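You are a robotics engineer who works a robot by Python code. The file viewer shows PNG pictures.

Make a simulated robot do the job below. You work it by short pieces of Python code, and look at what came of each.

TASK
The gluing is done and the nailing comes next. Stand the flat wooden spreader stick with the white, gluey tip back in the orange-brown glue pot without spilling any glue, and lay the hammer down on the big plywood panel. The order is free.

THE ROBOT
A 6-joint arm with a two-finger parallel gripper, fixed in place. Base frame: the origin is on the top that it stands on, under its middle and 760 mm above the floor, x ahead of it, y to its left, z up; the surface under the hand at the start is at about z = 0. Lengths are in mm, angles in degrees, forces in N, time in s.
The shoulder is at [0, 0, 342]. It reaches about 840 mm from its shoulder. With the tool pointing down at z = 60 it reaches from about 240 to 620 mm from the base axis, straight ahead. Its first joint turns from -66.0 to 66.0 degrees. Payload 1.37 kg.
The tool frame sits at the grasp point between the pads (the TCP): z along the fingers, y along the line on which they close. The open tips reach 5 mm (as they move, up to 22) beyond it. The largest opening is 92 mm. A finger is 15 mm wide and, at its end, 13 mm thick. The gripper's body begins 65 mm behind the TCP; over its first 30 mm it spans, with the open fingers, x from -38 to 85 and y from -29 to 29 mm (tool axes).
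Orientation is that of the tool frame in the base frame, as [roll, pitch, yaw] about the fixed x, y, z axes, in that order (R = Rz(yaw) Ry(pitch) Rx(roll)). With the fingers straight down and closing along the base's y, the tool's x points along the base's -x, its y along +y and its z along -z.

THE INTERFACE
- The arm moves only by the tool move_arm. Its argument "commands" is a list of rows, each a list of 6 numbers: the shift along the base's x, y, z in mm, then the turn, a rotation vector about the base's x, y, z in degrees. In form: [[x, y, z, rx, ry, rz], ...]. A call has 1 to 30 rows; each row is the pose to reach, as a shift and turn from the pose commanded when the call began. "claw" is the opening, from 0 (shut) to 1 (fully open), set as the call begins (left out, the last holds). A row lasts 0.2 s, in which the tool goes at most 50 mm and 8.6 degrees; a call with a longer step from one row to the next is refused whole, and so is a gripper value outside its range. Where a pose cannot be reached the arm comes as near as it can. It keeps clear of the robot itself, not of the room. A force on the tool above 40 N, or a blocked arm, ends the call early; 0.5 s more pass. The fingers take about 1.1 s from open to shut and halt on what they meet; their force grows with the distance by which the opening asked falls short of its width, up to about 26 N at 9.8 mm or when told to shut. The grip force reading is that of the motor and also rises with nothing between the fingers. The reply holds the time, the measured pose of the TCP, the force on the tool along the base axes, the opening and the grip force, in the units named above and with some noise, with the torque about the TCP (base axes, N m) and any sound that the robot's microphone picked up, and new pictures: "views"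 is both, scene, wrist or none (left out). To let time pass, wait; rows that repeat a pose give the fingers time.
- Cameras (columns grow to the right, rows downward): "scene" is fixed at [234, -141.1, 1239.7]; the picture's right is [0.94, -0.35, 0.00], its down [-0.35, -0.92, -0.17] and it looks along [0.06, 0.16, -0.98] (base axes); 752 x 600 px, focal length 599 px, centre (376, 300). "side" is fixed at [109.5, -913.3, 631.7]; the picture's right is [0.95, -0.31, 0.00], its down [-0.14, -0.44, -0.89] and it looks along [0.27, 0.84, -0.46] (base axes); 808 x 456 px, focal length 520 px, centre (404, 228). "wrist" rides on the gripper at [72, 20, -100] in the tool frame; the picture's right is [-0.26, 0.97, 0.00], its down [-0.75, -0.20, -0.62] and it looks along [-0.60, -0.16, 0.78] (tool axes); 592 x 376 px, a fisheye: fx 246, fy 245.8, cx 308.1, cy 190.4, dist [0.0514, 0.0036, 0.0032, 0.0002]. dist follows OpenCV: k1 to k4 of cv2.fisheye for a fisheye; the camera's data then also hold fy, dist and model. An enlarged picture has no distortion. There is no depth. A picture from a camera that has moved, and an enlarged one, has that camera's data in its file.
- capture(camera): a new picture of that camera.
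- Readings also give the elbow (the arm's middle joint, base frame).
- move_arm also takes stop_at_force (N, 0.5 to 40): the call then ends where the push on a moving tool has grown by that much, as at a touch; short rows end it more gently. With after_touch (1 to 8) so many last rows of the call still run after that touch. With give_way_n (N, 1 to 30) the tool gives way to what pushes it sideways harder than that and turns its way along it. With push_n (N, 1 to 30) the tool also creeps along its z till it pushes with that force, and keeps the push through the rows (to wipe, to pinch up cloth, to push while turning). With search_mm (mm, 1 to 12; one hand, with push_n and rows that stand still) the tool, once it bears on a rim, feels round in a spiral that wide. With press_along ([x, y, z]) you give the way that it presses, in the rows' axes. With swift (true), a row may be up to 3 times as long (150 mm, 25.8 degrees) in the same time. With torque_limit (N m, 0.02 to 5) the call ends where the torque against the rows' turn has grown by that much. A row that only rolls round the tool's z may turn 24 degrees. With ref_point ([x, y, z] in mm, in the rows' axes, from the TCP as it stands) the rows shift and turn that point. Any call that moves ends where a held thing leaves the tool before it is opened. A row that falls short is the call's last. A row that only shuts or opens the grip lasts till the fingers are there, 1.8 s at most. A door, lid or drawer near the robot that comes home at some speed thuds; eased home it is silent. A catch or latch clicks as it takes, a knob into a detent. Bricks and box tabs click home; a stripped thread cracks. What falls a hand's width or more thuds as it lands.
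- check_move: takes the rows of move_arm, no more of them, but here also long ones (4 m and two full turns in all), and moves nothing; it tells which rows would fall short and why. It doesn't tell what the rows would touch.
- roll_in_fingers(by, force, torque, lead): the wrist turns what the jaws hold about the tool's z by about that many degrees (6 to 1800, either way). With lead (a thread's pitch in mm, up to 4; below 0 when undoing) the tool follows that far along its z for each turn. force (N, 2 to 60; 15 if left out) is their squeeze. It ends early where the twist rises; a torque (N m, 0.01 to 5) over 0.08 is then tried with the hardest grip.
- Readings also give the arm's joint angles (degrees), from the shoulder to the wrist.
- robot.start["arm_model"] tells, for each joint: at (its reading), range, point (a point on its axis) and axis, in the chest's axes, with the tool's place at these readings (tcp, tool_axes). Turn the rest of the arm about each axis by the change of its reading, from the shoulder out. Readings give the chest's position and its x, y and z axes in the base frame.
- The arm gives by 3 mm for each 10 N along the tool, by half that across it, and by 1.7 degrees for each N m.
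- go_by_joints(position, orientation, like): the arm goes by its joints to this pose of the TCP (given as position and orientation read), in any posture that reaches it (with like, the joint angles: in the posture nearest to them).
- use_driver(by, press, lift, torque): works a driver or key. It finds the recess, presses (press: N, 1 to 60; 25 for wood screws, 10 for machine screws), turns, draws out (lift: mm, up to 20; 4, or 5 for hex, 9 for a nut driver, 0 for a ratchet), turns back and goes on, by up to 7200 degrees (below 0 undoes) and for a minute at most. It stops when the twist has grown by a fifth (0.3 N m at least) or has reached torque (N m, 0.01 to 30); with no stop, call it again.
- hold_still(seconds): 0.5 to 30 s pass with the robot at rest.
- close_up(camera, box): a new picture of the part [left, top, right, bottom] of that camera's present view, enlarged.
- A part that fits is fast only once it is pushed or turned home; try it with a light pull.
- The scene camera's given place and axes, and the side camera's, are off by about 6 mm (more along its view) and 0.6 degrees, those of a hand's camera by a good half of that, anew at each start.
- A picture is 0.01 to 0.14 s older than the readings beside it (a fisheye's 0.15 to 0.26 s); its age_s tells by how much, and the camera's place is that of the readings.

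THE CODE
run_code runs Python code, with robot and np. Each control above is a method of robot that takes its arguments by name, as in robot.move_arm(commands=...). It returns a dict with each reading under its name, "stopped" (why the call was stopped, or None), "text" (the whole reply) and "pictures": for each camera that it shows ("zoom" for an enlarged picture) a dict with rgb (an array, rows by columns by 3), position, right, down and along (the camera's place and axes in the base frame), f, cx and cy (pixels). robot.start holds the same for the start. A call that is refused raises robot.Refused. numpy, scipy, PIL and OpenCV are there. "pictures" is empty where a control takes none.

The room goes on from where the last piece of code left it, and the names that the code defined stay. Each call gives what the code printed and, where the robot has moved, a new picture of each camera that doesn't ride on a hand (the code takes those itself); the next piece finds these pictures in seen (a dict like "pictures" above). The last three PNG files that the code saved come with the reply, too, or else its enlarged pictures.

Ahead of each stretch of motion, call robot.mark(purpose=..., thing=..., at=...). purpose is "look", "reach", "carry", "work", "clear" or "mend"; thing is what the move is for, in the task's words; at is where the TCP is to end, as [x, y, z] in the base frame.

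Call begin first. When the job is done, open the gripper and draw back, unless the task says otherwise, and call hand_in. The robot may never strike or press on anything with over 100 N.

Request:
begin()

```text
The code runs in /workdir/runs/start0.
clock: 0.0
position: [452.1, -134.1, 330.7]
orientation: [-180.0, 0.0, 180.0]
force: [-0.8, 0.1, 0.5]
moment: [-0.01, 0.02, 0.0]
width: 91.9
grasp_force: 0.0
joint angles: [16.5, 31.0, 0.0, 87.6, 0.0, 61.4, -16.5]
elbow: [199.6, -61.9, 633.1]
chest position: [0.2, 0.0, 341.9]
chest axes: [[1.0, 0.0, 0.0], [0.0, 1.0, 0.0], [0.0, 0.0, 1.0]]
at 0 s; pictures: scene, side
```

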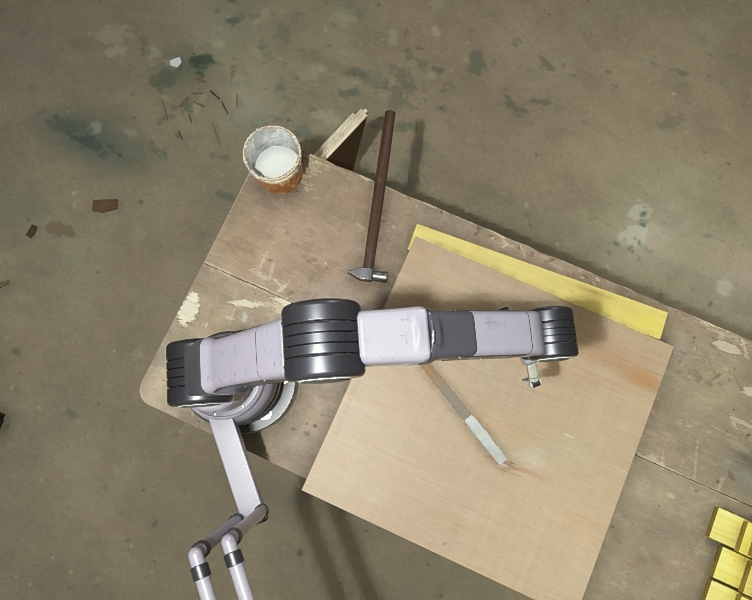

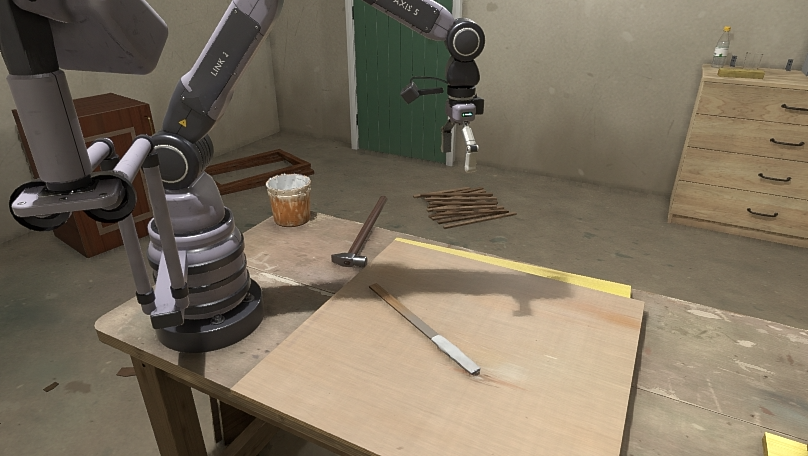

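```python
print(robot.start['text'])
print(robot.start.keys())
print(robot.start['arm_model'])
from PIL import Image
P=robot.start['pictures']
for k,v in P.items():
    print(k,{a:b for a,b in v.items() if a!='rgb'})
def sv(p,n): Image.fromarray(np.asarray(p['rgb']).astype('uint8')).save(n)
def cu(cam,box,n):
    r=robot.close_up(camera=cam,box=box)
    p=list(r['pictures'].values())[0]
    sv(p,n); print(n,p['rgb'].shape,{a:b for a,b in p.items() if a!='rgb'})
    return p
z1=cu('scene',[230,95,430,295],'z1.png')
z2=cu('side',[250,160,410,280],'z2.png')
z3=cu('side',[350,270,510,390],'z3.png')
```

```text
clock: 0.0
position: [452.1, -134.1, 330.7]
orientation: [-180.0, 0.0, 180.0]
force: [-0.8, 0.1, 0.5]
moment: [-0.01, 0.02, 0.0]
width: 91.9
grasp_force: 0.0
joint angles: [16.5, 31.0, 0.0, 87.6, 0.0, 61.4, -16.5]
elbow: [199.6, -61.9, 633.1]
chest position: [0.2, 0.0, 341.9]
chest axes: [[1.0, 0.0, 0.0], [0.0, 1.0, 0.0], [0.0, 0.0, 1.0]]
dict_keys(['stopped', 'text', 'clock', 'position', 'orientation', 'force', 'moment', 'width', 'grasp_force', 'joint angles', 'elbow', 'chest position', 'chest axes', 'pictures', 'arm_model'])
{'at': [16.51, 31.02, 0.0, 87.6, -0.01, 61.38, -16.51], 'range': [[-64.0, 64.0], [-84.0, 118.0], [0.0, 0.0], [2.0, 147.0], [-164.0, 164.0], [-115.0, 115.0], [-172.0, 172.0]], 'point': [[0.0, 0.0, -122.0], [0.0, 0.0, 0.0], [53.1, -15.7, 92.2], [202.1, -59.9, 291.5], [292.0, -86.5, 275.0], [453.1, -134.3, 183.3], [453.1, -134.3, 115.3]], 'axis': [[0.0, 0.0, -1.0], [0.2841, 0.9588, 0.0], [0.0, 0.0, 0.0], [0.2841, 0.9588, 0.0], [0.8416, -0.2494, -0.479], [0.2841, 0.9588, -0.0001], [0.0, -0.0001, -1.0]], 'slides': [False, False, False, False, False, False, False], 'tcp': [453.1, -134.3, -10.7], 'tool_axes': [[-1.0, -0.0001, 0.0], [-0.0001, 1.0, -0.0001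], [0.0, -0.0001, -1.0]]}
scene {'position': array([ 234. , -141.1, 1239.7]), 'right': array([ 0.9354, -0.3536,  0.    ]), 'down': array([-0.3482, -0.9211, -0.174 ]), 'along': array([ 0.0615,  0.1628, -0.9847]), 'f': 598.7, 'cx': 376.0, 'cy': 300.0, 'age_s': 0.071}
wrist {'position': array([ 381.5, -116.3,  430.8]), 'right': array([ 0.2625,  0.9649, -0.0014]), 'down': array([ 0.753 , -0.2039,  0.6256]), 'along': array([ 0.6034, -0.1653, -0.7801]), 'f': 246.0, 'cx': 308.1, 'cy': 190.4, 'fy': 245.8, 'dist': array([0.0514, 0.0036, 0.0032, 0.0002]), 'model': 'fisheye', 'age_s': 0.24}
side {'position': array([ 109.5, -913.3,  631.7]), 'right': array([ 0.9519, -0.3066,  0.    ]), 'down': array([-0.1425, -0.4423, -0.8855]), 'along': array([ 0.2714,  0.8428, -0.4647]), 'f': 520.1, 'cx': 404.0, 'cy': 228.0, 'age_s': 0.113}
z1.png (600, 752, 3) {'position': array([ 234. , -141.1, 1239.7]), 'right': array([ 0.9354, -0.3536,  0.    ]), 'down': array([-0.3482, -0.9211, -0.174 ]), 'along': array([ 0.0615,  0.1628, -0.9847]), 'f': 1796.2, 'cx': 514.0, 'cy': 615.0, 'age_s': 0.071}
z2.png (456, 808, 3) {'position': array([ 109.5, -913.3,  631.7]), 'right': array([ 0.9519, -0.3066,  0.    ]), 'down': array([-0.1425, -0.4423, -0.8855]), 'along': array([ 0.2714,  0.8428, -0.4647]), 'f': 1976.3, 'cx': 685.2, 'cy': 258.4, 'age_s': 0.113}
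z3.png (456, 808, 3) {'position': array([ 109.5, -913.3,  631.7]), 'right': array([ 0.9519, -0.3066,  0.    ]), 'down': array([-0.1425, -0.4423, -0.8855]), 'along': array([ 0.2714,  0.8428, -0.4647]), 'f': 1976.3, 'cx': 305.2, 'cy': -159.6, 'age_s': 0.113}
at 0 s; pictures: z1.png, z2.png, z3.png
```

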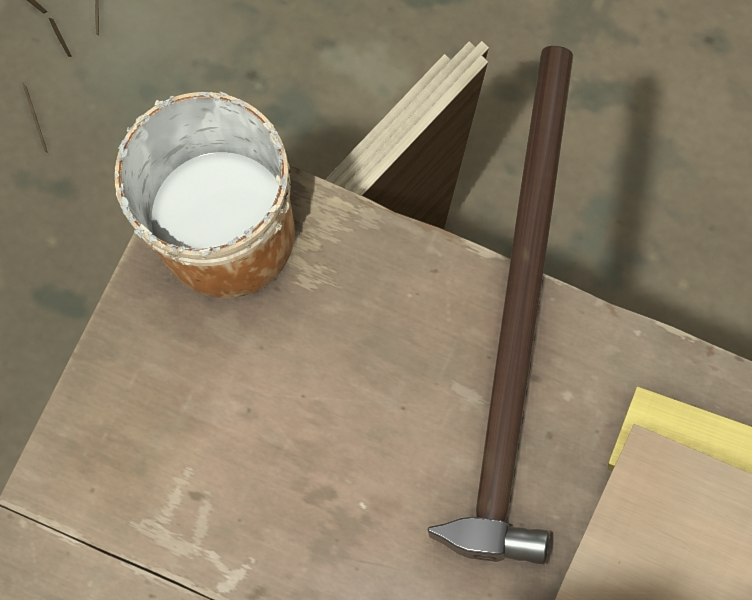

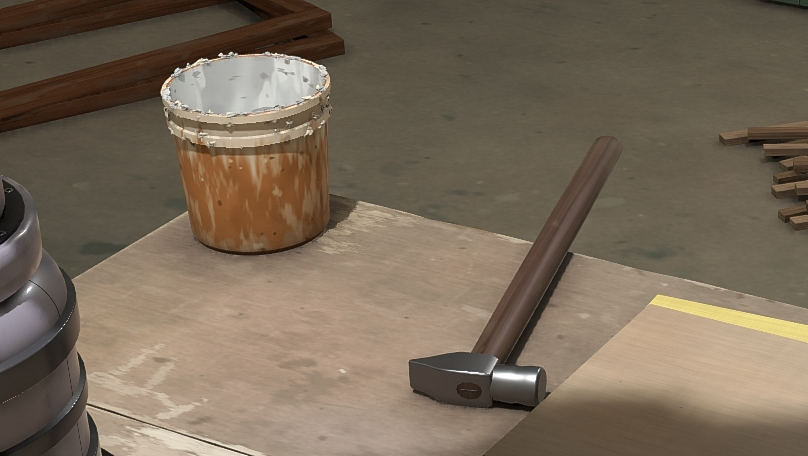

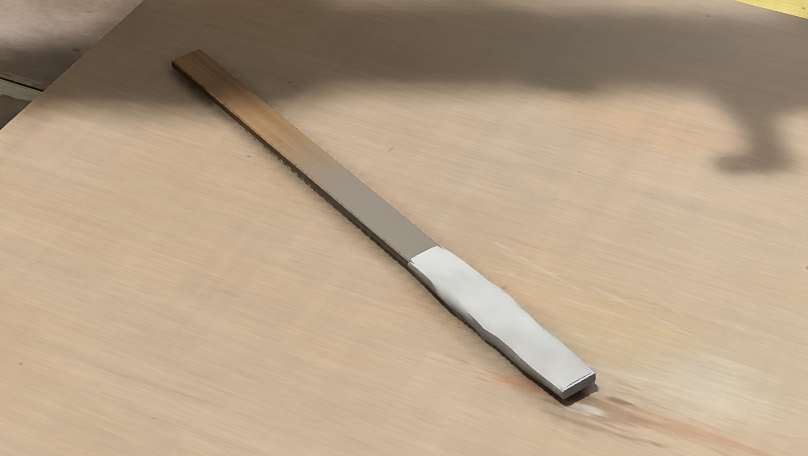

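```python
z4=cu('scene',[405,355,530,480],'z4.png')
r=robot.capture(camera='wrist'); w0=r['pictures']['wrist']
Image.fromarray(w0['rgb']).resize((1184,752),Image.LANCZOS).save('w0.png')
z5=cu('scene',[225,110,325,205],'z5.png')
```

```text
z4.png (600, 752, 3) {'position': array([ 234. , -141.1, 1239.7]), 'right': array([ 0.9354, -0.3536,  0.    ]), 'down': array([-0.3482, -0.9211, -0.174 ]), 'along': array([ 0.0615,  0.1628, -0.9847]), 'f': 2873.9, 'cx': -63.2, 'cy': -264.0, 'age_s': 0.071}
z5.png (600, 752, 3) {'position': array([ 234. , -141.1, 1239.7]), 'right': array([ 0.9354, -0.3536,  0.    ]), 'down': array([-0.3482, -0.9211, -0.174 ]), 'along': array([ 0.0615,  0.1628, -0.9847]), 'f': 3781.5, 'cx': 1013.9, 'cy': 1200.0, 'age_s': 0.071}
at 0 s; pictures: z4.png, w0.png, z5.png
```

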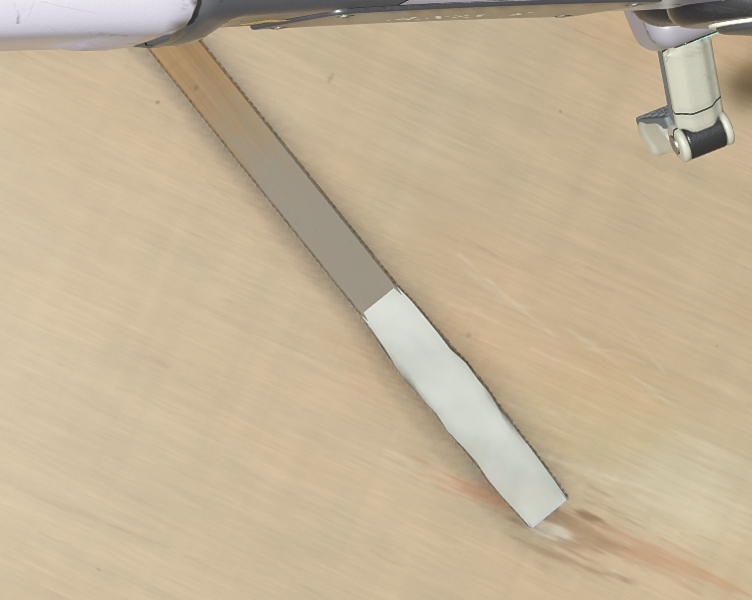

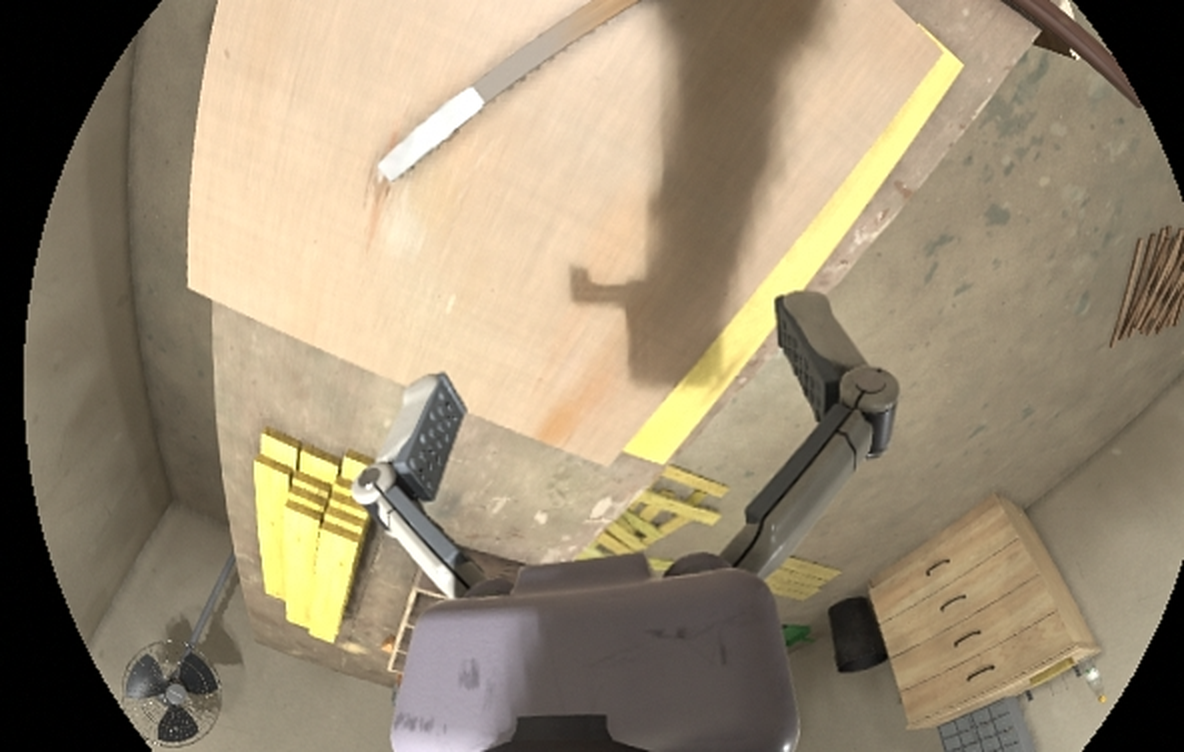

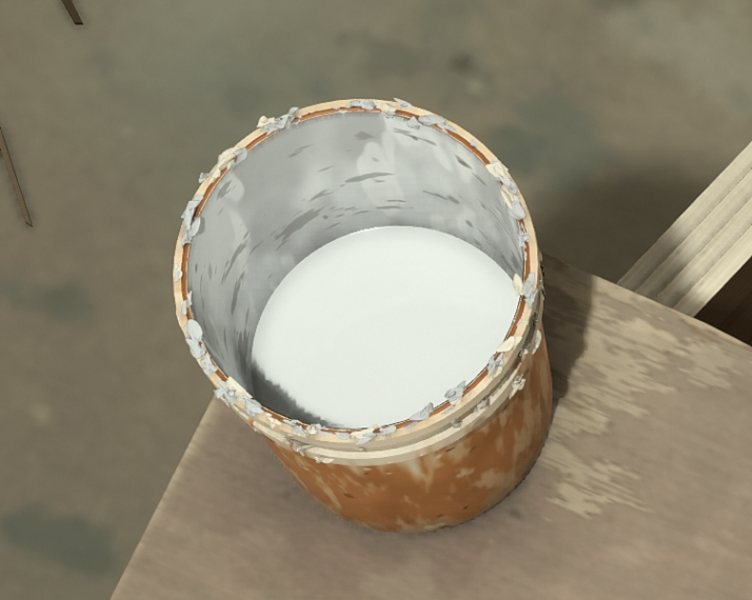

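```python
import cv2
np.set_printoptions(precision=1,suppress=True)
def ray(p,u,v):
    if p.get('model')=='fisheye':
        K=np.array([[p['f'],0,p['cx']],[0,p['fy'],p['cy']],[0,0,1.]])
        xy=cv2.fisheye.undistortPoints(np.array([[[u,v]]],float),K,np.array(p['dist'],float))[0,0]
    else: xy=((u-p['cx'])/p['f'],(v-p['cy'])/p['f'])
    d=np.array(p['along'])+xy[0]*np.array(p['right'])+xy[1]*np.array(p['down'])
    return np.array(p['position'],float),d/np.linalg.norm(d)
def onz(p,u,v,z):
    o,d=ray(p,u,v); return o+d*(z-o[2])/d[2]
def tri(*obs):
    A=np.zeros((3,3));b=np.zeros(3);rs=[]
    for p,u,v in obs:
        o,d=ray(p,u,v);M=np.eye(3)-np.outer(d,d);A+=M;b+=M@o;rs.append((o,M))
    x=np.linalg.solve(A,b)
    return x,[round(float(np.linalg.norm(M@(x-o))),1) for o,M in rs]
def proj(p,X):
    X=np.atleast_2d(X)-np.array(p['position'])
    c=np.stack([X@p['right'],X@p['down'],X@p['along']],1)
    if p.get('model')=='fisheye':
        K=np.array([[p['f'],0,p['cx']],[0,p['fy'],p['cy']],[0,0,1.]])
        return cv2.fisheye.projectPoints(c[None].astype(float),np.zeros(3),np.zeros(3),K,np.array(p['dist'],float))[0][0]
    return np.stack([p['cx']+p['f']*c[:,0]/c[:,2],p['cy']+p['f']*c[:,1]/c[:,2]],1)
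S=P['scene'];D=P['side']
print('stick tip A',tri((z4,531,527),(z3,561,391),(w0,377/2,166/2)))
print('stick tip B',tri((z4,566,498),(z3,595,373),(w0,391/2,181/2)))
print('stick tip A',tri((z4,531,527),(z3,561,391)))
print('stick tip B',tri((z4,566,498),(z3,595,373)))
print('glue A',tri((z4,364,313),(z3,410,261),(w0,472/2,86/2)))
print('glue B',tri((z4,396,288),(z3,438,245),(w0,484/2,104/2)))
print('panel corner',tri((z1,634,425),(z2,648,304)))
print('yellow corner',tri((z1,637,387),(z2,657,295),(w0,963/2,65/2)))
print('yellow corner',tri((z1,637,387),(z2,657,295)))
print('panel corner2',tri((S,303,489),(D,233,387)))
print('panel corner3',tri((S,672,345),(D,644,301),(w0,608/2,464/2)))
print('hammer end',tri((z1,557,50),(z2,610,143)))
print('hammer peen',tri((z1,429,531),(z2,409,360)))
print('hammer head top near',tri((z1,504,554),(z2,491,375)))
print('hammer head top far',tri((z1,507,522),(z2,498,357)))
print('pot rim centre',tri((z5,357,268),(z2,246,85)))
print('bench edge',onz(z1,545,277,0),onz(z2,572,253,0))
z6=cu('side',[200,340,320,420],'z6.png')
z7=cu('side',[590,265,680,330],'z7.png')
z8=cu('side',[355,270,415,310],'z8.png')
```

```text
stick tip A (array([ 414.8, -334.9,   27.8]), [6.0, 3.6, 3.2])
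stick tip B (array([ 432.7, -329.3,   27.5]), [6.0, 2.8, 3.7])
stick tip A (array([ 417.2, -332.7,   23.7]), [4.2, 4.2])
stick tip B (array([ 435.5, -327.2,   23.8]), [3.8, 3.8])
glue A (array([ 383.8, -231.6,   24.8]), [6.0, 3.1, 3.4])
glue B (array([ 400.1, -226.9,   26.5]), [5.8, 3.4, 3.1])
panel corner (array([434.5, 160.9,  10. ]), [4.3, 4.3])
yellow corner (array([448. , 188.1,  -0.4]), [4.6, 3.4, 1.7])
yellow corner (array([448.8, 188.9,  -0.4]), [3.9, 3.9])
panel corner2 (array([  40.9, -240.7,   19.4]), [2.3, 2.3])
panel corner3 (array([ 837.3, -244.6,   14.4]), [8.2, 3.7, 7.5])
hammer end (array([491.4, 456.6, -11. ]), [2.8, 2.8])
hammer peen (array([272.9, 140. ,   8.6]), [3.4, 3.4])
hammer head top near (array([316.6, 105.9,   9.3]), [3.1, 3.1])
hammer head top far (array([326.3, 126.8,   8.6]), [3.5, 3.5])
pot rim centre (array([212.9, 408.8,  92.7]), [2.7, 2.7])
bench edge [420.4 288.7   0. ] [406.4 264.    0. ]
z6.png (456, 808, 3) {'position': array([ 109.5, -913.3,  631.7]), 'right': array([ 1. , -0.3,  0. ]), 'down': array([-0.1, -0.4, -0.9]), 'along': array([ 0.3,  0.8, -0.5]), 'f': 2964.4, 'cx': 1224.8, 'cy': -638.4, 'age_s': 0.113}
z7.png (456, 808, 3) {'position': array([ 109.5, -913.3,  631.7]), 'right': array([ 1. , -0.3,  0. ]), 'down': array([-0.1, -0.4, -0.9]), 'along': array([ 0.3,  0.8, -0.5]), 'f': 3648.5, 'cx': -1216.6, 'cy': -259.6, 'age_s': 0.113}
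z8.png (456, 808, 3) {'position': array([ 109.5, -913.3,  631.7]), 'right': array([ 1. , -0.3,  0. ]), 'down': array([-0.1, -0.4, -0.9]), 'along': array([ 0.3,  0.8, -0.5]), 'f': 5928.9, 'cx': 620.6, 'cy': -478.8, 'age_s': 0.113}
at 0 s; pictures: z6.png, z7.png, z8.png
```

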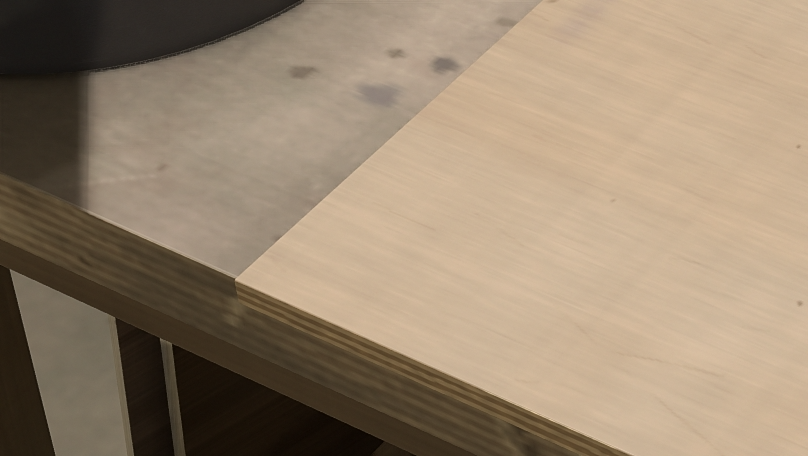

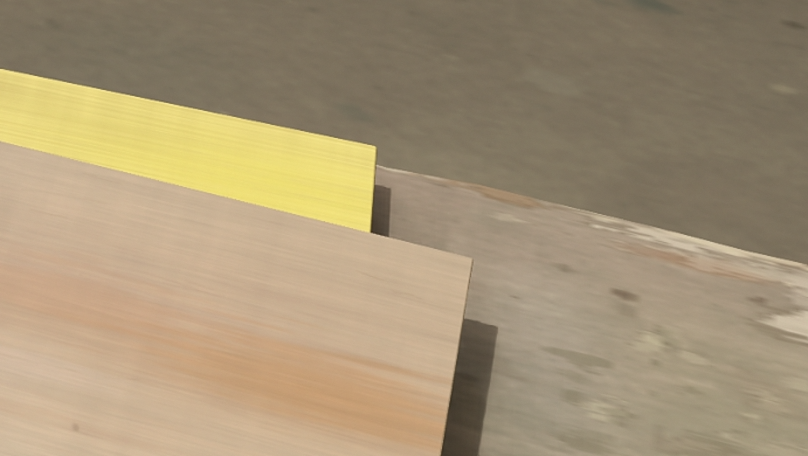

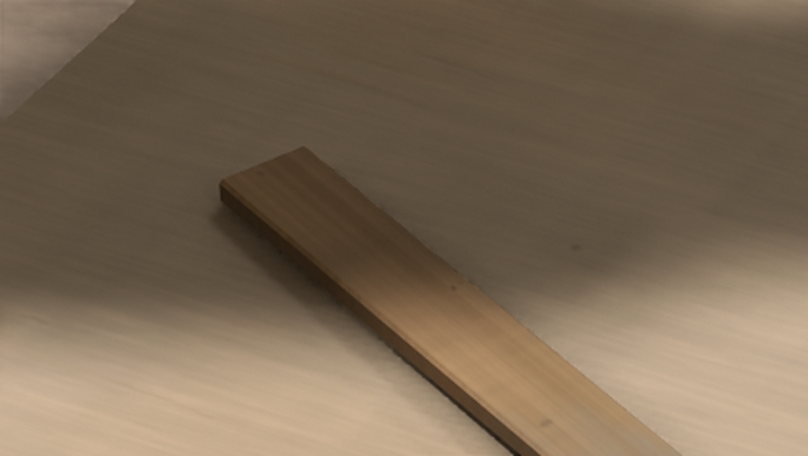

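```python
from scipy.spatial.transform import Rotation as Rot, Slerp
from scipy.optimize import least_squares
for z in (20,25,30):
    print(z,onz(z8,221,183,z),onz(z8,304,147,z),'|',onz(z3,561,391,z),onz(z3,595,373,z),'|',onz(z4,152,48,z),onz(z4,198,40,z),onz(z4,531,527,z),onz(z4,566,498,z))
    print('   wrist',onz(w0,377/2,166/2,z),onz(w0,391/2,181/2,z),onz(w0,592/2,0,z),onz(w0,636/2,0,z))
AM=robot.start['arm_model'];CH=np.array(robot.start['chest position'])
def fk(q,allp=False):
    R=np.eye(3);t=np.zeros(3);pts=[]
    for i in range(7):
        ax=np.array(AM['axis'][i]);p=np.array(AM['point'][i])
        pts.append(R@p+t+CH)
        if np.linalg.norm(ax)<.5: continue
        Ri=Rot.from_rotvec(ax/np.linalg.norm(ax)*np.radians(q[i]-AM['at'][i])).as_matrix()
        t=t+R@(p-Ri@p);R=R@Ri
    out=(R@np.array(AM['tcp'])+t+CH,R@np.array(AM['tool_axes']).T)
    return out+(np.array(pts),) if allp else out
def ik(p,R,q0):
    def f(q):
        a,b=fk(q);return np.r_[a-p,200*Rot.from_matrix(b@R.T).as_rotvec(),1e-3*(q-q0)]
    return least_squares(f,np.array(q0,float)).x
def frame(x,z):
    z=np.array(z,float);z/=np.linalg.norm(z);x=np.array(x,float);x-=z*(x@z);x/=np.linalg.norm(x)
    return np.stack([x,np.cross(z,x),z],1)
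q0=np.array(robot.start['joint angles'])
u=np.array([.31,-.95,0]);Rg=frame(-u,[0,0,-1])
qg=ik(np.array([350,-105,45]),Rg,q0);print(qg)
for az in (90,108,125):
  for lean in (-15,0,15):
    h=np.array([np.cos(np.radians(az)),np.sin(np.radians(az)),0]);l=np.radians(lean)
    x=np.array([0,0,1])*np.cos(l)+h*np.sin(l);z=h*np.cos(l)-np.array([0,0,1])*np.sin(l)
    Rp=frame(x,z);pp=np.array([213,409,5])+240*x
    q=qg;sl=Slerp([0,1],Rot.from_matrix([Rg,Rp]))
    for s in np.linspace(0,1,8): q=ik(np.array([350,-105,245])*(1-s)+s*(pp+[0,0,130]),sl(s).as_matrix(),q)
    q2=ik(pp,Rp,q)
    print(az,lean,q,q2,fk(q2,True)[2][5])
```

```text
20 [317.2 -29.6  20. ] [334.7 -22.9  20. ] | [ 414.7 -328.7   20. ] [ 433.5 -323.1   20. ] | [347.9 -97.   20. ] [ 367.4 -100.7   20. ] [ 421.9 -334.6   20. ] [ 439.8 -329.    20. ]
   wrist [ 413.  -341.5   20. ] [ 430.3 -335.2   20. ] [ 346.5 -125.9   20. ] [355.1 -94.6  20. ]
25 [315.5 -36.9  25. ] [332.9 -30.2  25. ] | [ 412.2 -333.5   25. ] [ 430.9 -327.9   25. ] | [347.5 -97.1  25. ] [ 366.8 -100.9   25. ] [ 421.1 -333.8   25. ] [ 439.  -328.3   25. ]
   wrist [ 412.6 -338.8   25. ] [ 429.7 -332.5   25. ] [ 346.9 -125.8   25. ] [355.4 -94.8  25. ]
30 [313.8 -44.1  30. ] [331.1 -37.4  30. ] | [ 409.7 -338.3   30. ] [ 428.2 -332.7   30. ] | [347.  -97.3  30. ] [ 366.3 -101.    30. ] [ 420.3 -333.    30. ] [ 438.2 -327.5   30. ]
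   wrist [ 412.2 -336.    30. ] [ 429.1 -329.8   30. ] [ 347.3 -125.7   30. ] [355.7 -95.1  30. ]
[ 16.7  55.9  -0.  119.8   0.    4.3  55.2]
90 -15 [-36.8  39.4  -0.  143.7 126.1 106.9  -2.6] [-36.8  66.   -0.  135.3 120.  116.8 -19. ] [213.  159.5 186.6]
90 0 [-45.3  29.3  -0.  136.1 134.3  79.6  10.4] [-45.3  54.   -0.  133.3 135.1  95.1  -5.1] [213. 215. 245.]
90 15 [-53.1  27.   -0.  123.6 133.3  52.8  21.7] [-53.1  47.5  -0.  124.4 141.5  68.6   5.2] [213.  283.7 287. ]
108 -15 [-30.6  41.7  -0.  128.9 104.9 102.8   9.4] [-30.6  64.3  -0.  121.7 101.  106.2  -6.1] [290.1 171.7 186.6]
108 0 [-39.4  33.1   0.  125.3 110.1  82.3  20.3] [-39.4  54.6   0.  122.7 111.4  89.    2.5] [272.9 224.5 245. ]
108 15 [-49.   30.    0.  117.2 108.6  60.8  32.2] [-49.   48.9  -0.  117.9 117.3  68.6  12.1] [251.7 289.9 287. ]
125 -15 [-29.9  46.2   0.  112.5  90.8 105.8  22.1] [-29.9  65.8   0.  105.8  87.2 105.6   8.7] [356.1 204.6 186.6]
125 0 [-37.6  38.    0.  112.6  92.3  88.7  29.3] [-37.6  56.8  -0.  110.2  92.6  89.4  12.9] [324.3 250.1 245. ]
125 15 [-47.1  33.7  -0.  109.2  90.3  70.8  38.6] [-47.1  51.1   0.  110.   96.5  71.9  19.5] [284.8 306.4 287. ]
at 0 s; pictures: none, as the robot has not moved
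```

```python
cmd={'p':np.array([452.5,-134.2,331.0]),'R':np.diag([-1.,1,-1])}
def poseR(r): return Rot.from_euler('xyz',r['orientation'],degrees=True).as_matrix()
def rows_of(poses):
    return [[float(a) for a in np.r_[p-cmd['p'],np.degrees(Rot.from_matrix(R@cmd['R'].T).as_rotvec())]] for p,R in poses]
def sample(fn,v=42,w=7.5,ease=True):
    ss=np.linspace(0,1,401);ps=[fn(s) for s in ss]
    c=[0]
    for (a,A),(b,B) in zip(ps[:-1],ps[1:]):
        c.append(c[-1]+max(np.linalg.norm(b-a)/v,np.degrees(Rot.from_matrix(B@A.T).magnitude())/w)+1e-9)
    c=np.array(c);T=c[-1]
    n=max(2,int(np.ceil(T+(1.0 if ease else 0))))
    wt=np.ones(n)
    if ease and n>2: wt[0]=.55;wt[-1]=.45
    cs=np.cumsum(wt)/wt.sum()*T
    return [fn(min(1,np.interp(x,c,ss))) for x in cs]
def line(p,R=None):
    p0=cmd['p'].copy();R0=cmd['R'].copy();R=R0 if R is None else R
    sl=Slerp([0,1],Rot.from_matrix([R0,R]));p=np.array(p,float)
    return lambda s:(p0+(p-p0)*s,sl(s).as_matrix())
def run(poses,**kw):
    r=robot.move_arm(commands=rows_of(poses),**kw)
    if r['stopped']: cmd['p']=np.array(r['position'],float);cmd['R']=poseR(r)
    else: cmd['p']=poses[-1][0].copy();cmd['R']=poses[-1][1].copy()
    print(r['text']);return r
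u=np.array([.3105,-.9506,0]);Rg=frame(-u,[0,0,-1])
ps=sample(line([349,-103,110],Rg))
print(len(ps),robot.check_move(commands=rows_of(ps))['text'])
robot.mark(purpose='reach',thing='spreader stick',at=[349,-103,42])
r1=run(ps,claw=0.48,views='wrist')
w1=robot.capture(camera='wrist')['pictures']['wrist']
def svw(w,n): Image.fromarray(w['rgb']).resize((1184,752),Image.LANCZOS).save(n)
svw(w1,'w1.png')
```

```text
11 every row is in reach
clock: 2.6
position: [351.5, -101.2, 110.7]
orientation: [-179.8, 0.0, 108.1]
force: [-0.6, -0.1, -1.1]
moment: [0.03, -0.01, 0.0]
width: 44.5
grasp_force: 0.1
joint angles: [16.2, 45.2, 0.0, 122.4, -0.5, 12.6, 56.3]
elbow: [266.8, -75.9, 573.0]
joints allow a turn about the tool's z of: [120.0, -230.0]
chest position: [0.2, 0.0, 341.9]
chest axes: [[1.0, 0.0, 0.0], [0.0, 1.0, 0.0], [0.0, 0.0, 1.0]]
at 3 s; pictures: scene, side, w1.png
```

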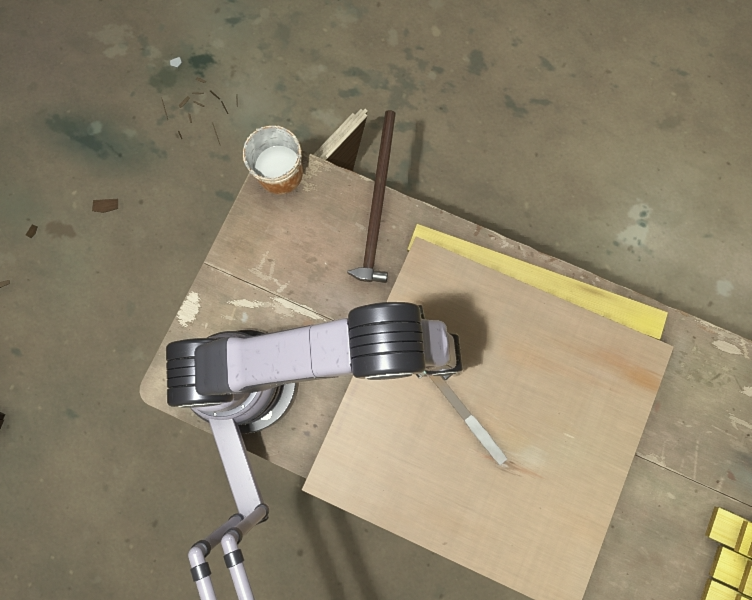

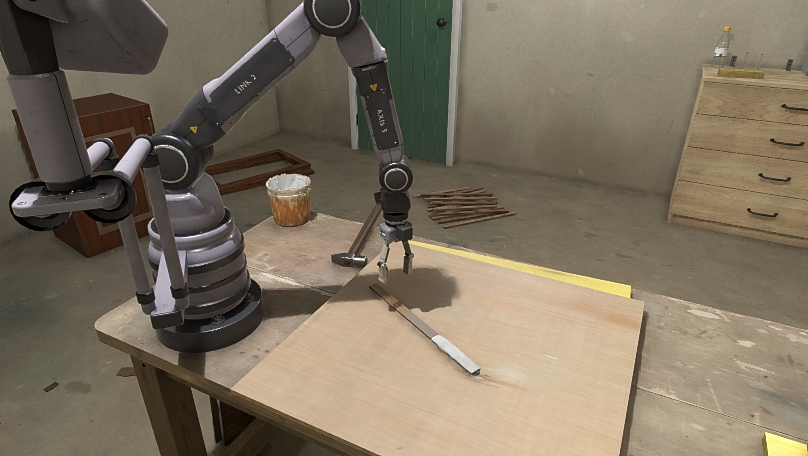

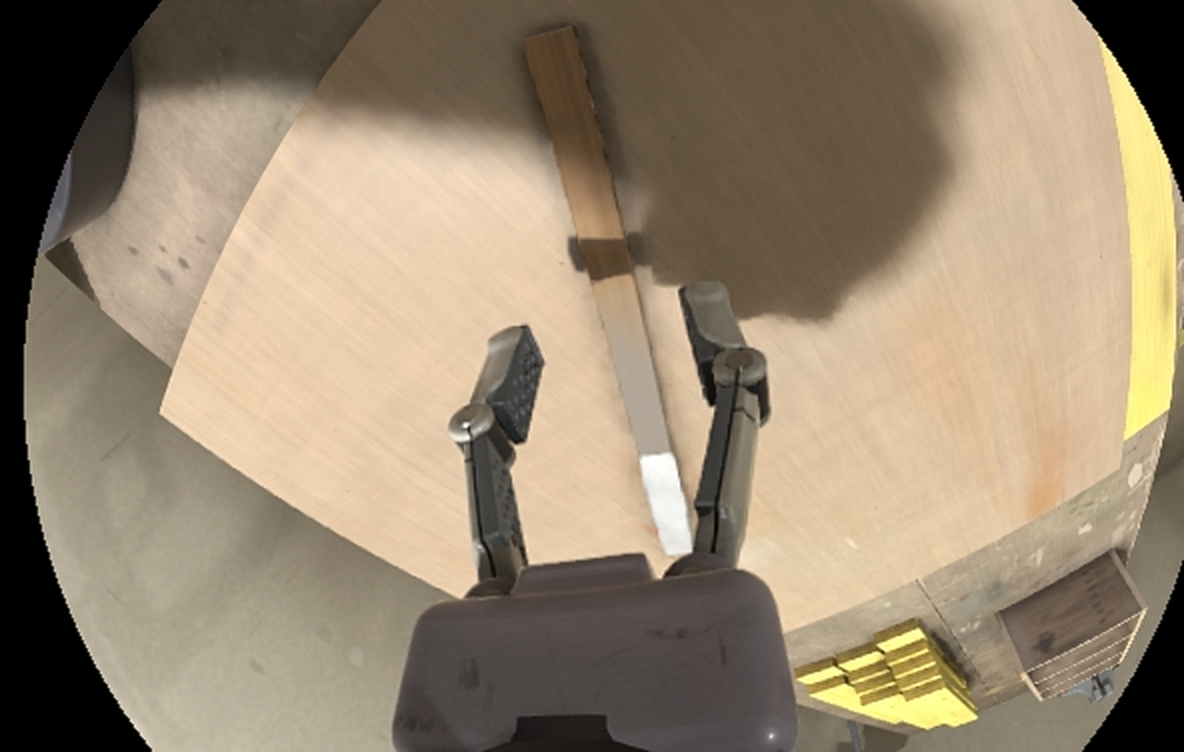

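```python
r=robot.capture(camera='wrist');print(r['text'])
print('tipA',tri((w0,377/2,166/2),(w1,666/2,555/2)))
print('tipB',tri((w0,391/2,181/2),(w1,691/2,553/2)))
print('glueA',tri((w0,472/2,86/2),(w1,640/2,456/2)))
print('glueB',tri((w0,484/2,104/2),(w1,671/2,453/2)))
print('corner3',tri((w0,608/2,464/2),(w1,1119/2,468/2)))
a1=cu('wrist',[230,0,330,100],'a1.png')
a2=cu('wrist',[220,125,400,235],'a2.png')
a3=cu('side',[355,235,440,315],'a3.png')
```

```text
taken
tipA (array([ 406.6, -344. ,   17.8]), [6.6, 6.6])
tipB (array([ 423.9, -336.3,   20.6]), [6.5, 6.5])
glueA (array([ 376.2, -236.6,   16.8]), [4.7, 4.7])
glueB (array([ 393.7, -232.6,   17.3]), [4.6, 4.6])
corner3 (array([ 819.6, -253.3,   19.7]), [7.0, 7.0])
a1.png (592, 592, 3) {'position': array([347.9, -26.6, 211.1]), 'right': array([ 1. ,  0.1, -0. ]), 'down': array([ 0. , -0.8,  0.6]), 'along': array([ 0. , -0.6, -0.8]), 'f': 1012.3, 'cx': 442.2, 'cy': 979.7, 'age_s': 0.228}
a2.png (592, 592, 3) {'position': array([347.9, -26.6, 211.1]), 'right': array([ 1. ,  0.1, -0. ]), 'down': array([ 0. , -0.8,  0.6]), 'along': array([ 0. , -0.6, -0.8]), 'f': 761.8, 'cx': 289.1, 'cy': 330.9, 'age_s': 0.228}
a3.png (456, 808, 3) {'position': array([ 109.5, -913.3,  631.7]), 'right': array([ 1. , -0.3,  0. ]), 'down': array([-0.1, -0.4, -0.9]), 'along': array([ 0.3,  0.8, -0.5]), 'f': 2964.4, 'cx': 441.1, 'cy': -39.9, 'age_s': 0.102}
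at 3 s; pictures: a1.png, a2.png, a3.png
```

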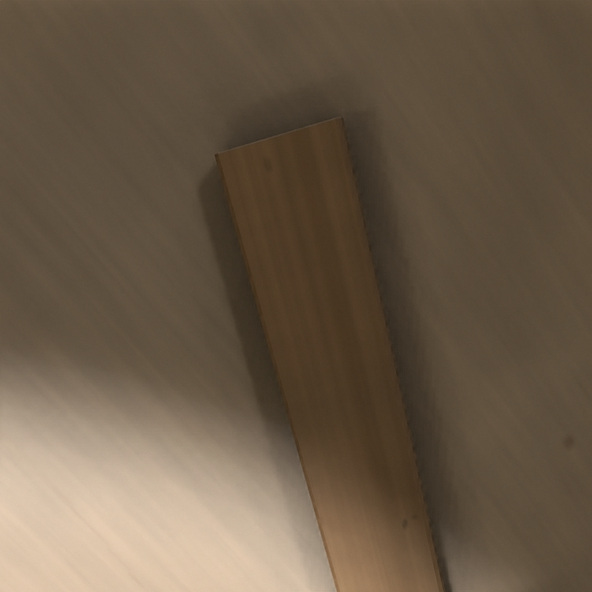

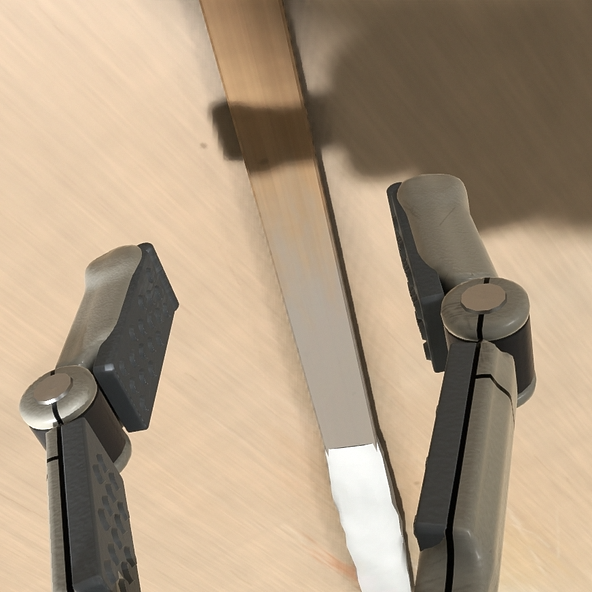

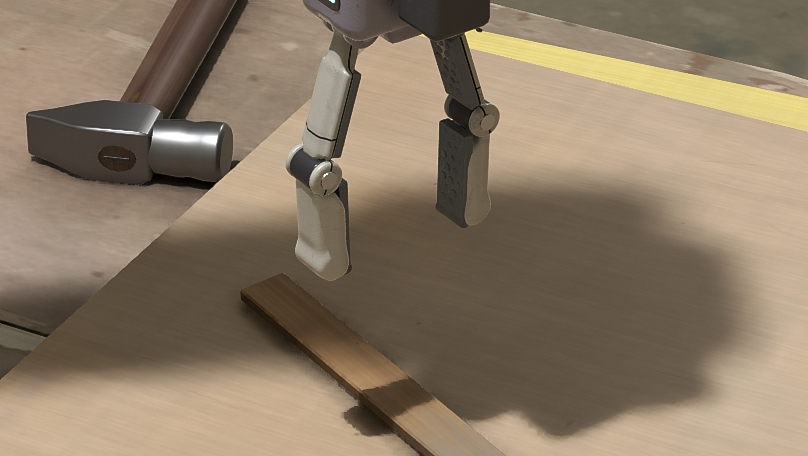

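```python
def tag(p,cam,r=None):
    p['cam']=cam
    if r is not None: p['tp']=np.array(r['position'],float);p['tR']=poseR(r)
    return p
for p in (S,z1,z4,z5): tag(p,'scene',robot.start)
for p in (D,z2,z3,z6,z7,z8): tag(p,'side',robot.start)
tag(w0,'wrist',robot.start)
for p in (w1,a1,a2): tag(p,'wrist',r1)
tag(a3,'side',r1)
for p in (w0,w1,a1):
    print(p['tR'].T@(p['position']-p['tp']),np.round(p['tR'].T@p['along'],3).tolist(),np.round(p['tR'].T@p['right'],3).tolist())
CI={'scene':0,'side':1,'wrist':2}
def corr(p,c):
    d=c[6*CI[p['cam']]:6*CI[p['cam']]+6]
    A=np.stack([p['right'],p['down'],p['along']],1)
    B=A@Rot.from_rotvec(np.radians(d[3:])).as_matrix()
    q=dict(p);q['position']=p['position']+A@d[:3];q['right'],q['down'],q['along']=B.T
    return q
OBS={
'tipA':[(z4,531,527),(z3,561,391),(w0,377/2,166/2),(w1,666/2,555/2)],
'tipB':[(z4,566,498),(z3,595,373),(w0,391/2,181/2),(w1,691/2,553/2)],
'glueA':[(z4,364,313),(z3,410,261),(w0,472/2,86/2),(a2,328,448)],
'glueB':[(z4,396,288),(z3,438,245),(w0,484/2,104/2),(a2,374,444)],
'endA':[(z8,221,183),(a1,216,154)],
'endB':[(z8,304,147),(a1,343,117)],
'spot1':[(z8,576,247),(a1,569,441)],
'spot2':[(z4,129,103),(z3,248,157),(a2,203,146)],
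'pc1':[(z1,634,425),(z2,648,304)],
'yc1':[(z1,637,387),(z2,657,295),(w0,963/2,65/2)],
'pc2':[(S,303,489.5),(z6,235,280),(w1,160/2,412/2)],
'pc3':[(S,672,345),(z7,472,259),(w0,608/2,464/2),(w1,1119/2,468/2)],
'yc2':[(S,667.5,312.5),(z7,376,146),(w0,664/2,463/2),(w1,1168/2,408/2)],
'peen':[(z1,429,531),(z2,409,360)],
'hh1':[(z1,504,554),(z2,491,375)],
'rim':[(z5,357,268),(z2,246,85)],
}
# finger features: (pic,u,v,sx,y,which extension)
FO=[(a2,148,243,1,-22.25,1),(a2,179,305,-1,-22.25,1),(a2,388,185,1,22.25,1),(a3,436,210,1,22.25,1),(a3,463,227,-1,22.25,1),
    (w0,443/2,373/2,1,-46,0),(w0,467/2,410/2,-1,-46,0),(w0,777/2,297/2,1,46,0),
    (a2,105,366,1,-22.25,2),(a2,148,428,-1,-22.25,2),(a3,440,119,1,22.25,2),(a3,467,133,-1,22.25,2)]
ZP={}
def BA(verbose=True):
    names=list(OBS);X0=np.concatenate([tri(*OBS[n])[0] for n in names])
    sig=np.array([4,4,8,.4,.4,.4]*2+[2.2,2.2,4,.25,.25,.25])
    def sg(p): return 0.7 if p['f']<700 else 2.0
    def f(x):
        c=x[:18];e=x[18:22];X=x[22:].reshape(-1,3);res=[c/sig,[(e[0]-5)/1.,(e[3]-7)/.5]]
        for n,Xn in zip(names,X):
            for p,u_,v_ in OBS[n]: res.append((proj(corr(p,c),Xn)[0]-[u_,v_])/np.hypot(sg(p),(0.5*p['f']/np.linalg.norm(Xn-p['position']) if p['cam']=='wrist' else 0)))
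            if n in ZP: res.append([(Xn[2]-ZP[n])/.7])
        for p,u_,v_,sx,y,k in FO:
            res.append((proj(corr(p,c),p['tp']+p['tR']@[sx*e[3],y,e[k]])[0]-[u_,v_])/sg(p)/1.5)
        return np.concatenate(res)
    s=least_squares(f,np.r_[np.zeros(18),5,18,-15,7,X0],loss='soft_l1')
    sd=np.sqrt(np.diag(np.linalg.inv(s.jac.T@s.jac)))
    if verbose:
        print('rms',np.sqrt(np.mean(s.fun**2)),'max',abs(s.fun).max());print(np.round(s.x[:18].reshape(3,6),2).tolist(),s.x[18:22])
        for n,Xn,d in zip(names,s.x[22:].reshape(-1,3),sd[22:].reshape(-1,3)): print(n,Xn,d)
    return s.x[:18],dict(zip(names,s.x[22:].reshape(-1,3)))
C,PT=BA()
```

```text
[  70.6   17.8 -100.1] [-0.603, -0.165, 0.78] [-0.262, 0.965, 0.001]
[  72.    19.4 -100.5] [-0.603, -0.165, 0.781] [-0.263, 0.965, 0.001]
[  72.    19.4 -100.5] [-0.603, -0.165, 0.781] [-0.263, 0.965, 0.001]
rms 1.7777094141161125 max 13.633982851527946
[[-1.25, -0.85, 0.57, 0.07, -0.35, 0.75], [-10.86, 2.43, 2.12, 0.43, 0.43, 0.13], [1.69, -3.28, -5.76, -0.08, 1.0, -0.63]] [  4.8  23.5 -13.    7.5]
tipA [ 408.3 -328.9   27.7] [1.8 1.4 1.9]
tipB [ 426.5 -323.6   28.2] [1.8 1.4 1.8]
glueA [ 378.5 -225.5   25.6] [1.1 1.1 1.9]
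glueB [ 394.6 -220.7   27.2] [1.1 1.2 2. ]
endA [316.7 -21.3  22.3] [0.7 0.8 1.9]
endB [334.5 -15.9  23.2] [0.9 0.8 2. ]
spot1 [374.1 -55.9  18.4] [0.6 0.7 1.8]
spot2 [ 331.9 -113.6   18.2] [0.9 0.9 1.9]
pc1 [430.1 162.1  17.9] [2.4 2.6 3.4]
yc1 [443.6 189.9   8.3] [2.5 2.7 3.6]
pc2 [  31.5 -230.9   16.7] [1.9 2.7 2. ]
pc3 [ 830.7 -242.7   17.5] [3.3 3.8 3.1]
yc2 [ 853.2 -177.7   10.6] [3.  3.7 2.9]
peen [269.5 144.   15.1] [2.1 2.5 3.2]
hh1 [312.7 109.3  16. ] [1.9 2.3 3.1]
rim [212.9 411.9 100.5] [3.9 4.  4.3]
at 3 s; pictures: none, as the robot has not moved
```

```python
def resid():
  for n in OBS:
    print(n,[(p['cam'],int(p['f']),((proj(corr(p,C),PT[n])[0]-[a,b])).round(1).tolist()) for p,a,b in OBS[n]])
resid()
for p,a,b,sx,y,k in FO:
    print(p['cam'],int(p['f']),sx,y,k,proj(corr(p,C),p['tp']+p['tR']@[sx*7.5,y,[4.8,23.5,-13][k]])[0]-[a,b])
for (a,b) in [(328,448),(374,444),(148,243),(179,305),(388,185)]:
    o,d=ray(a2,a,b);print(proj(w1,o+200*d)*2)
for (a,b) in [(216,154),(343,117)]:
    o,d=ray(a1,a,b);print(proj(w1,o+200*d)*2)
for i in range(4):
    w=robot.capture(camera='wrist');print(w.keys() if i==0 else '',w['pictures']['wrist']['position'],w['pictures']['wrist']['along'].tolist())
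Image.fromarray(w0['rgb']).crop((160,130,460,270)).resize((1500,700),Image.BICUBIC).save('t.png')
```

```text
tipA [('scene', 2873, [-0.0, 0.1]), ('side', 1976, [0.1, 0.6]), ('wrist', 246, [0.3, -2.7]), ('wrist', 246, [0.8, 0.7])]
tipB [('scene', 2873, [0.9, 0.0]), ('side', 1976, [-1.0, 0.4]), ('wrist', 246, [-0.1, -1.7]), ('wrist', 246, [1.3, 0.2])]
glueA [('scene', 2873, [-0.1, 0.2]), ('side', 1976, [0.1, 0.9]), ('wrist', 246, [1.4, -0.8]), ('wrist', 761, [0.9, 2.2])]
glueB [('scene', 2873, [-0.2, 0.0]), ('side', 1976, [0.3, 1.2]), ('wrist', 246, [1.2, -1.2]), ('wrist', 761, [1.1, 2.7])]
endA [('side', 5928, [-0.1, -0.0]), ('wrist', 1012, [0.2, 0.1])]
endB [('side', 5928, [2.0, 0.1]), ('wrist', 1012, [-5.5, -0.7])]
spot1 [('side', 5928, [0.5, -0.1]), ('wrist', 1012, [-1.1, -0.3])]
spot2 [('scene', 2873, [27.3, -1.1]), ('side', 1976, [-1.0, 0.6]), ('wrist', 761, [-2.2, 0.1])]
pc1 [('scene', 1796, [-1.4, 0.2]), ('side', 1976, [1.2, -0.1])]
yc1 [('scene', 1796, [-2.2, 0.1]), ('side', 1976, [-0.8, -0.5]), ('wrist', 246, [-0.4, 4.3])]
pc2 [('scene', 598, [-0.4, -1.1]), ('side', 2964, [-0.1, 0.2]), ('wrist', 246, [0.3, 0.6])]
pc3 [('scene', 598, [0.6, 0.7]), ('side', 3648, [-0.9, 0.1]), ('wrist', 246, [-2.7, 0.8]), ('wrist', 246, [0.6, -2.8])]
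yc2 [('scene', 598, [-0.7, 0.3]), ('side', 3648, [0.4, -0.4]), ('wrist', 246, [-4.0, 0.6]), ('wrist', 246, [0.3, -1.5])]
peen [('scene', 1796, [-0.1, 0.0]), ('side', 1976, [0.1, -0.0])]
hh1 [('scene', 1796, [0.5, -0.1]), ('side', 1976, [-0.4, 0.0])]
rim [('scene', 3781, [-0.4, 0.1]), ('side', 1976, [1.1, -0.0])]
wrist 761 1 -22.25 1 [ 0.8 -2.5]
wrist 761 -1 -22.25 1 [-4.3 -4.2]
wrist 761 1 22.25 1 [-13.    4.8]
side 2964 1 22.25 1 [ 0.  -2.6]
side 2964 -1 22.25 1 [-0.8 -0.7]
wrist 246 1 -46 0 [ 0.8 -0.5]
wrist 246 -1 -46 0 [-0.3 -0.1]
wrist 246 1 46 0 [-1.8  2.4]
wrist 761 1 -22.25 2 [11.7 -1.2]
wrist 761 -1 -22.25 2 [2.6 1.6]
side 2964 1 22.25 2 [-3.6 -3.7]
side 2964 -1 22.25 2 [-4.   0.6]
[[641.2 455.8]]
[[670.5 453.1]]
[[526.3 324.8]]
[[545.5 364.2]]
[[679.1 288. ]]
[[522.5  39.1]]
[[575.3  25.1]]
dict_keys(['stopped', 'text', 'taken', 'pictures']) [347.9 -26.6 211.1] [0.0282, -0.625, -0.7801]
 [347.9 -26.6 211.1] [0.0282, -0.625, -0.7801]
 [347.9 -26.6 211.1] [0.0282, -0.625, -0.7801]
 [347.9 -26.6 211.1] [0.0282, -0.625, -0.7801]
at 3 s; pictures: t.png
```

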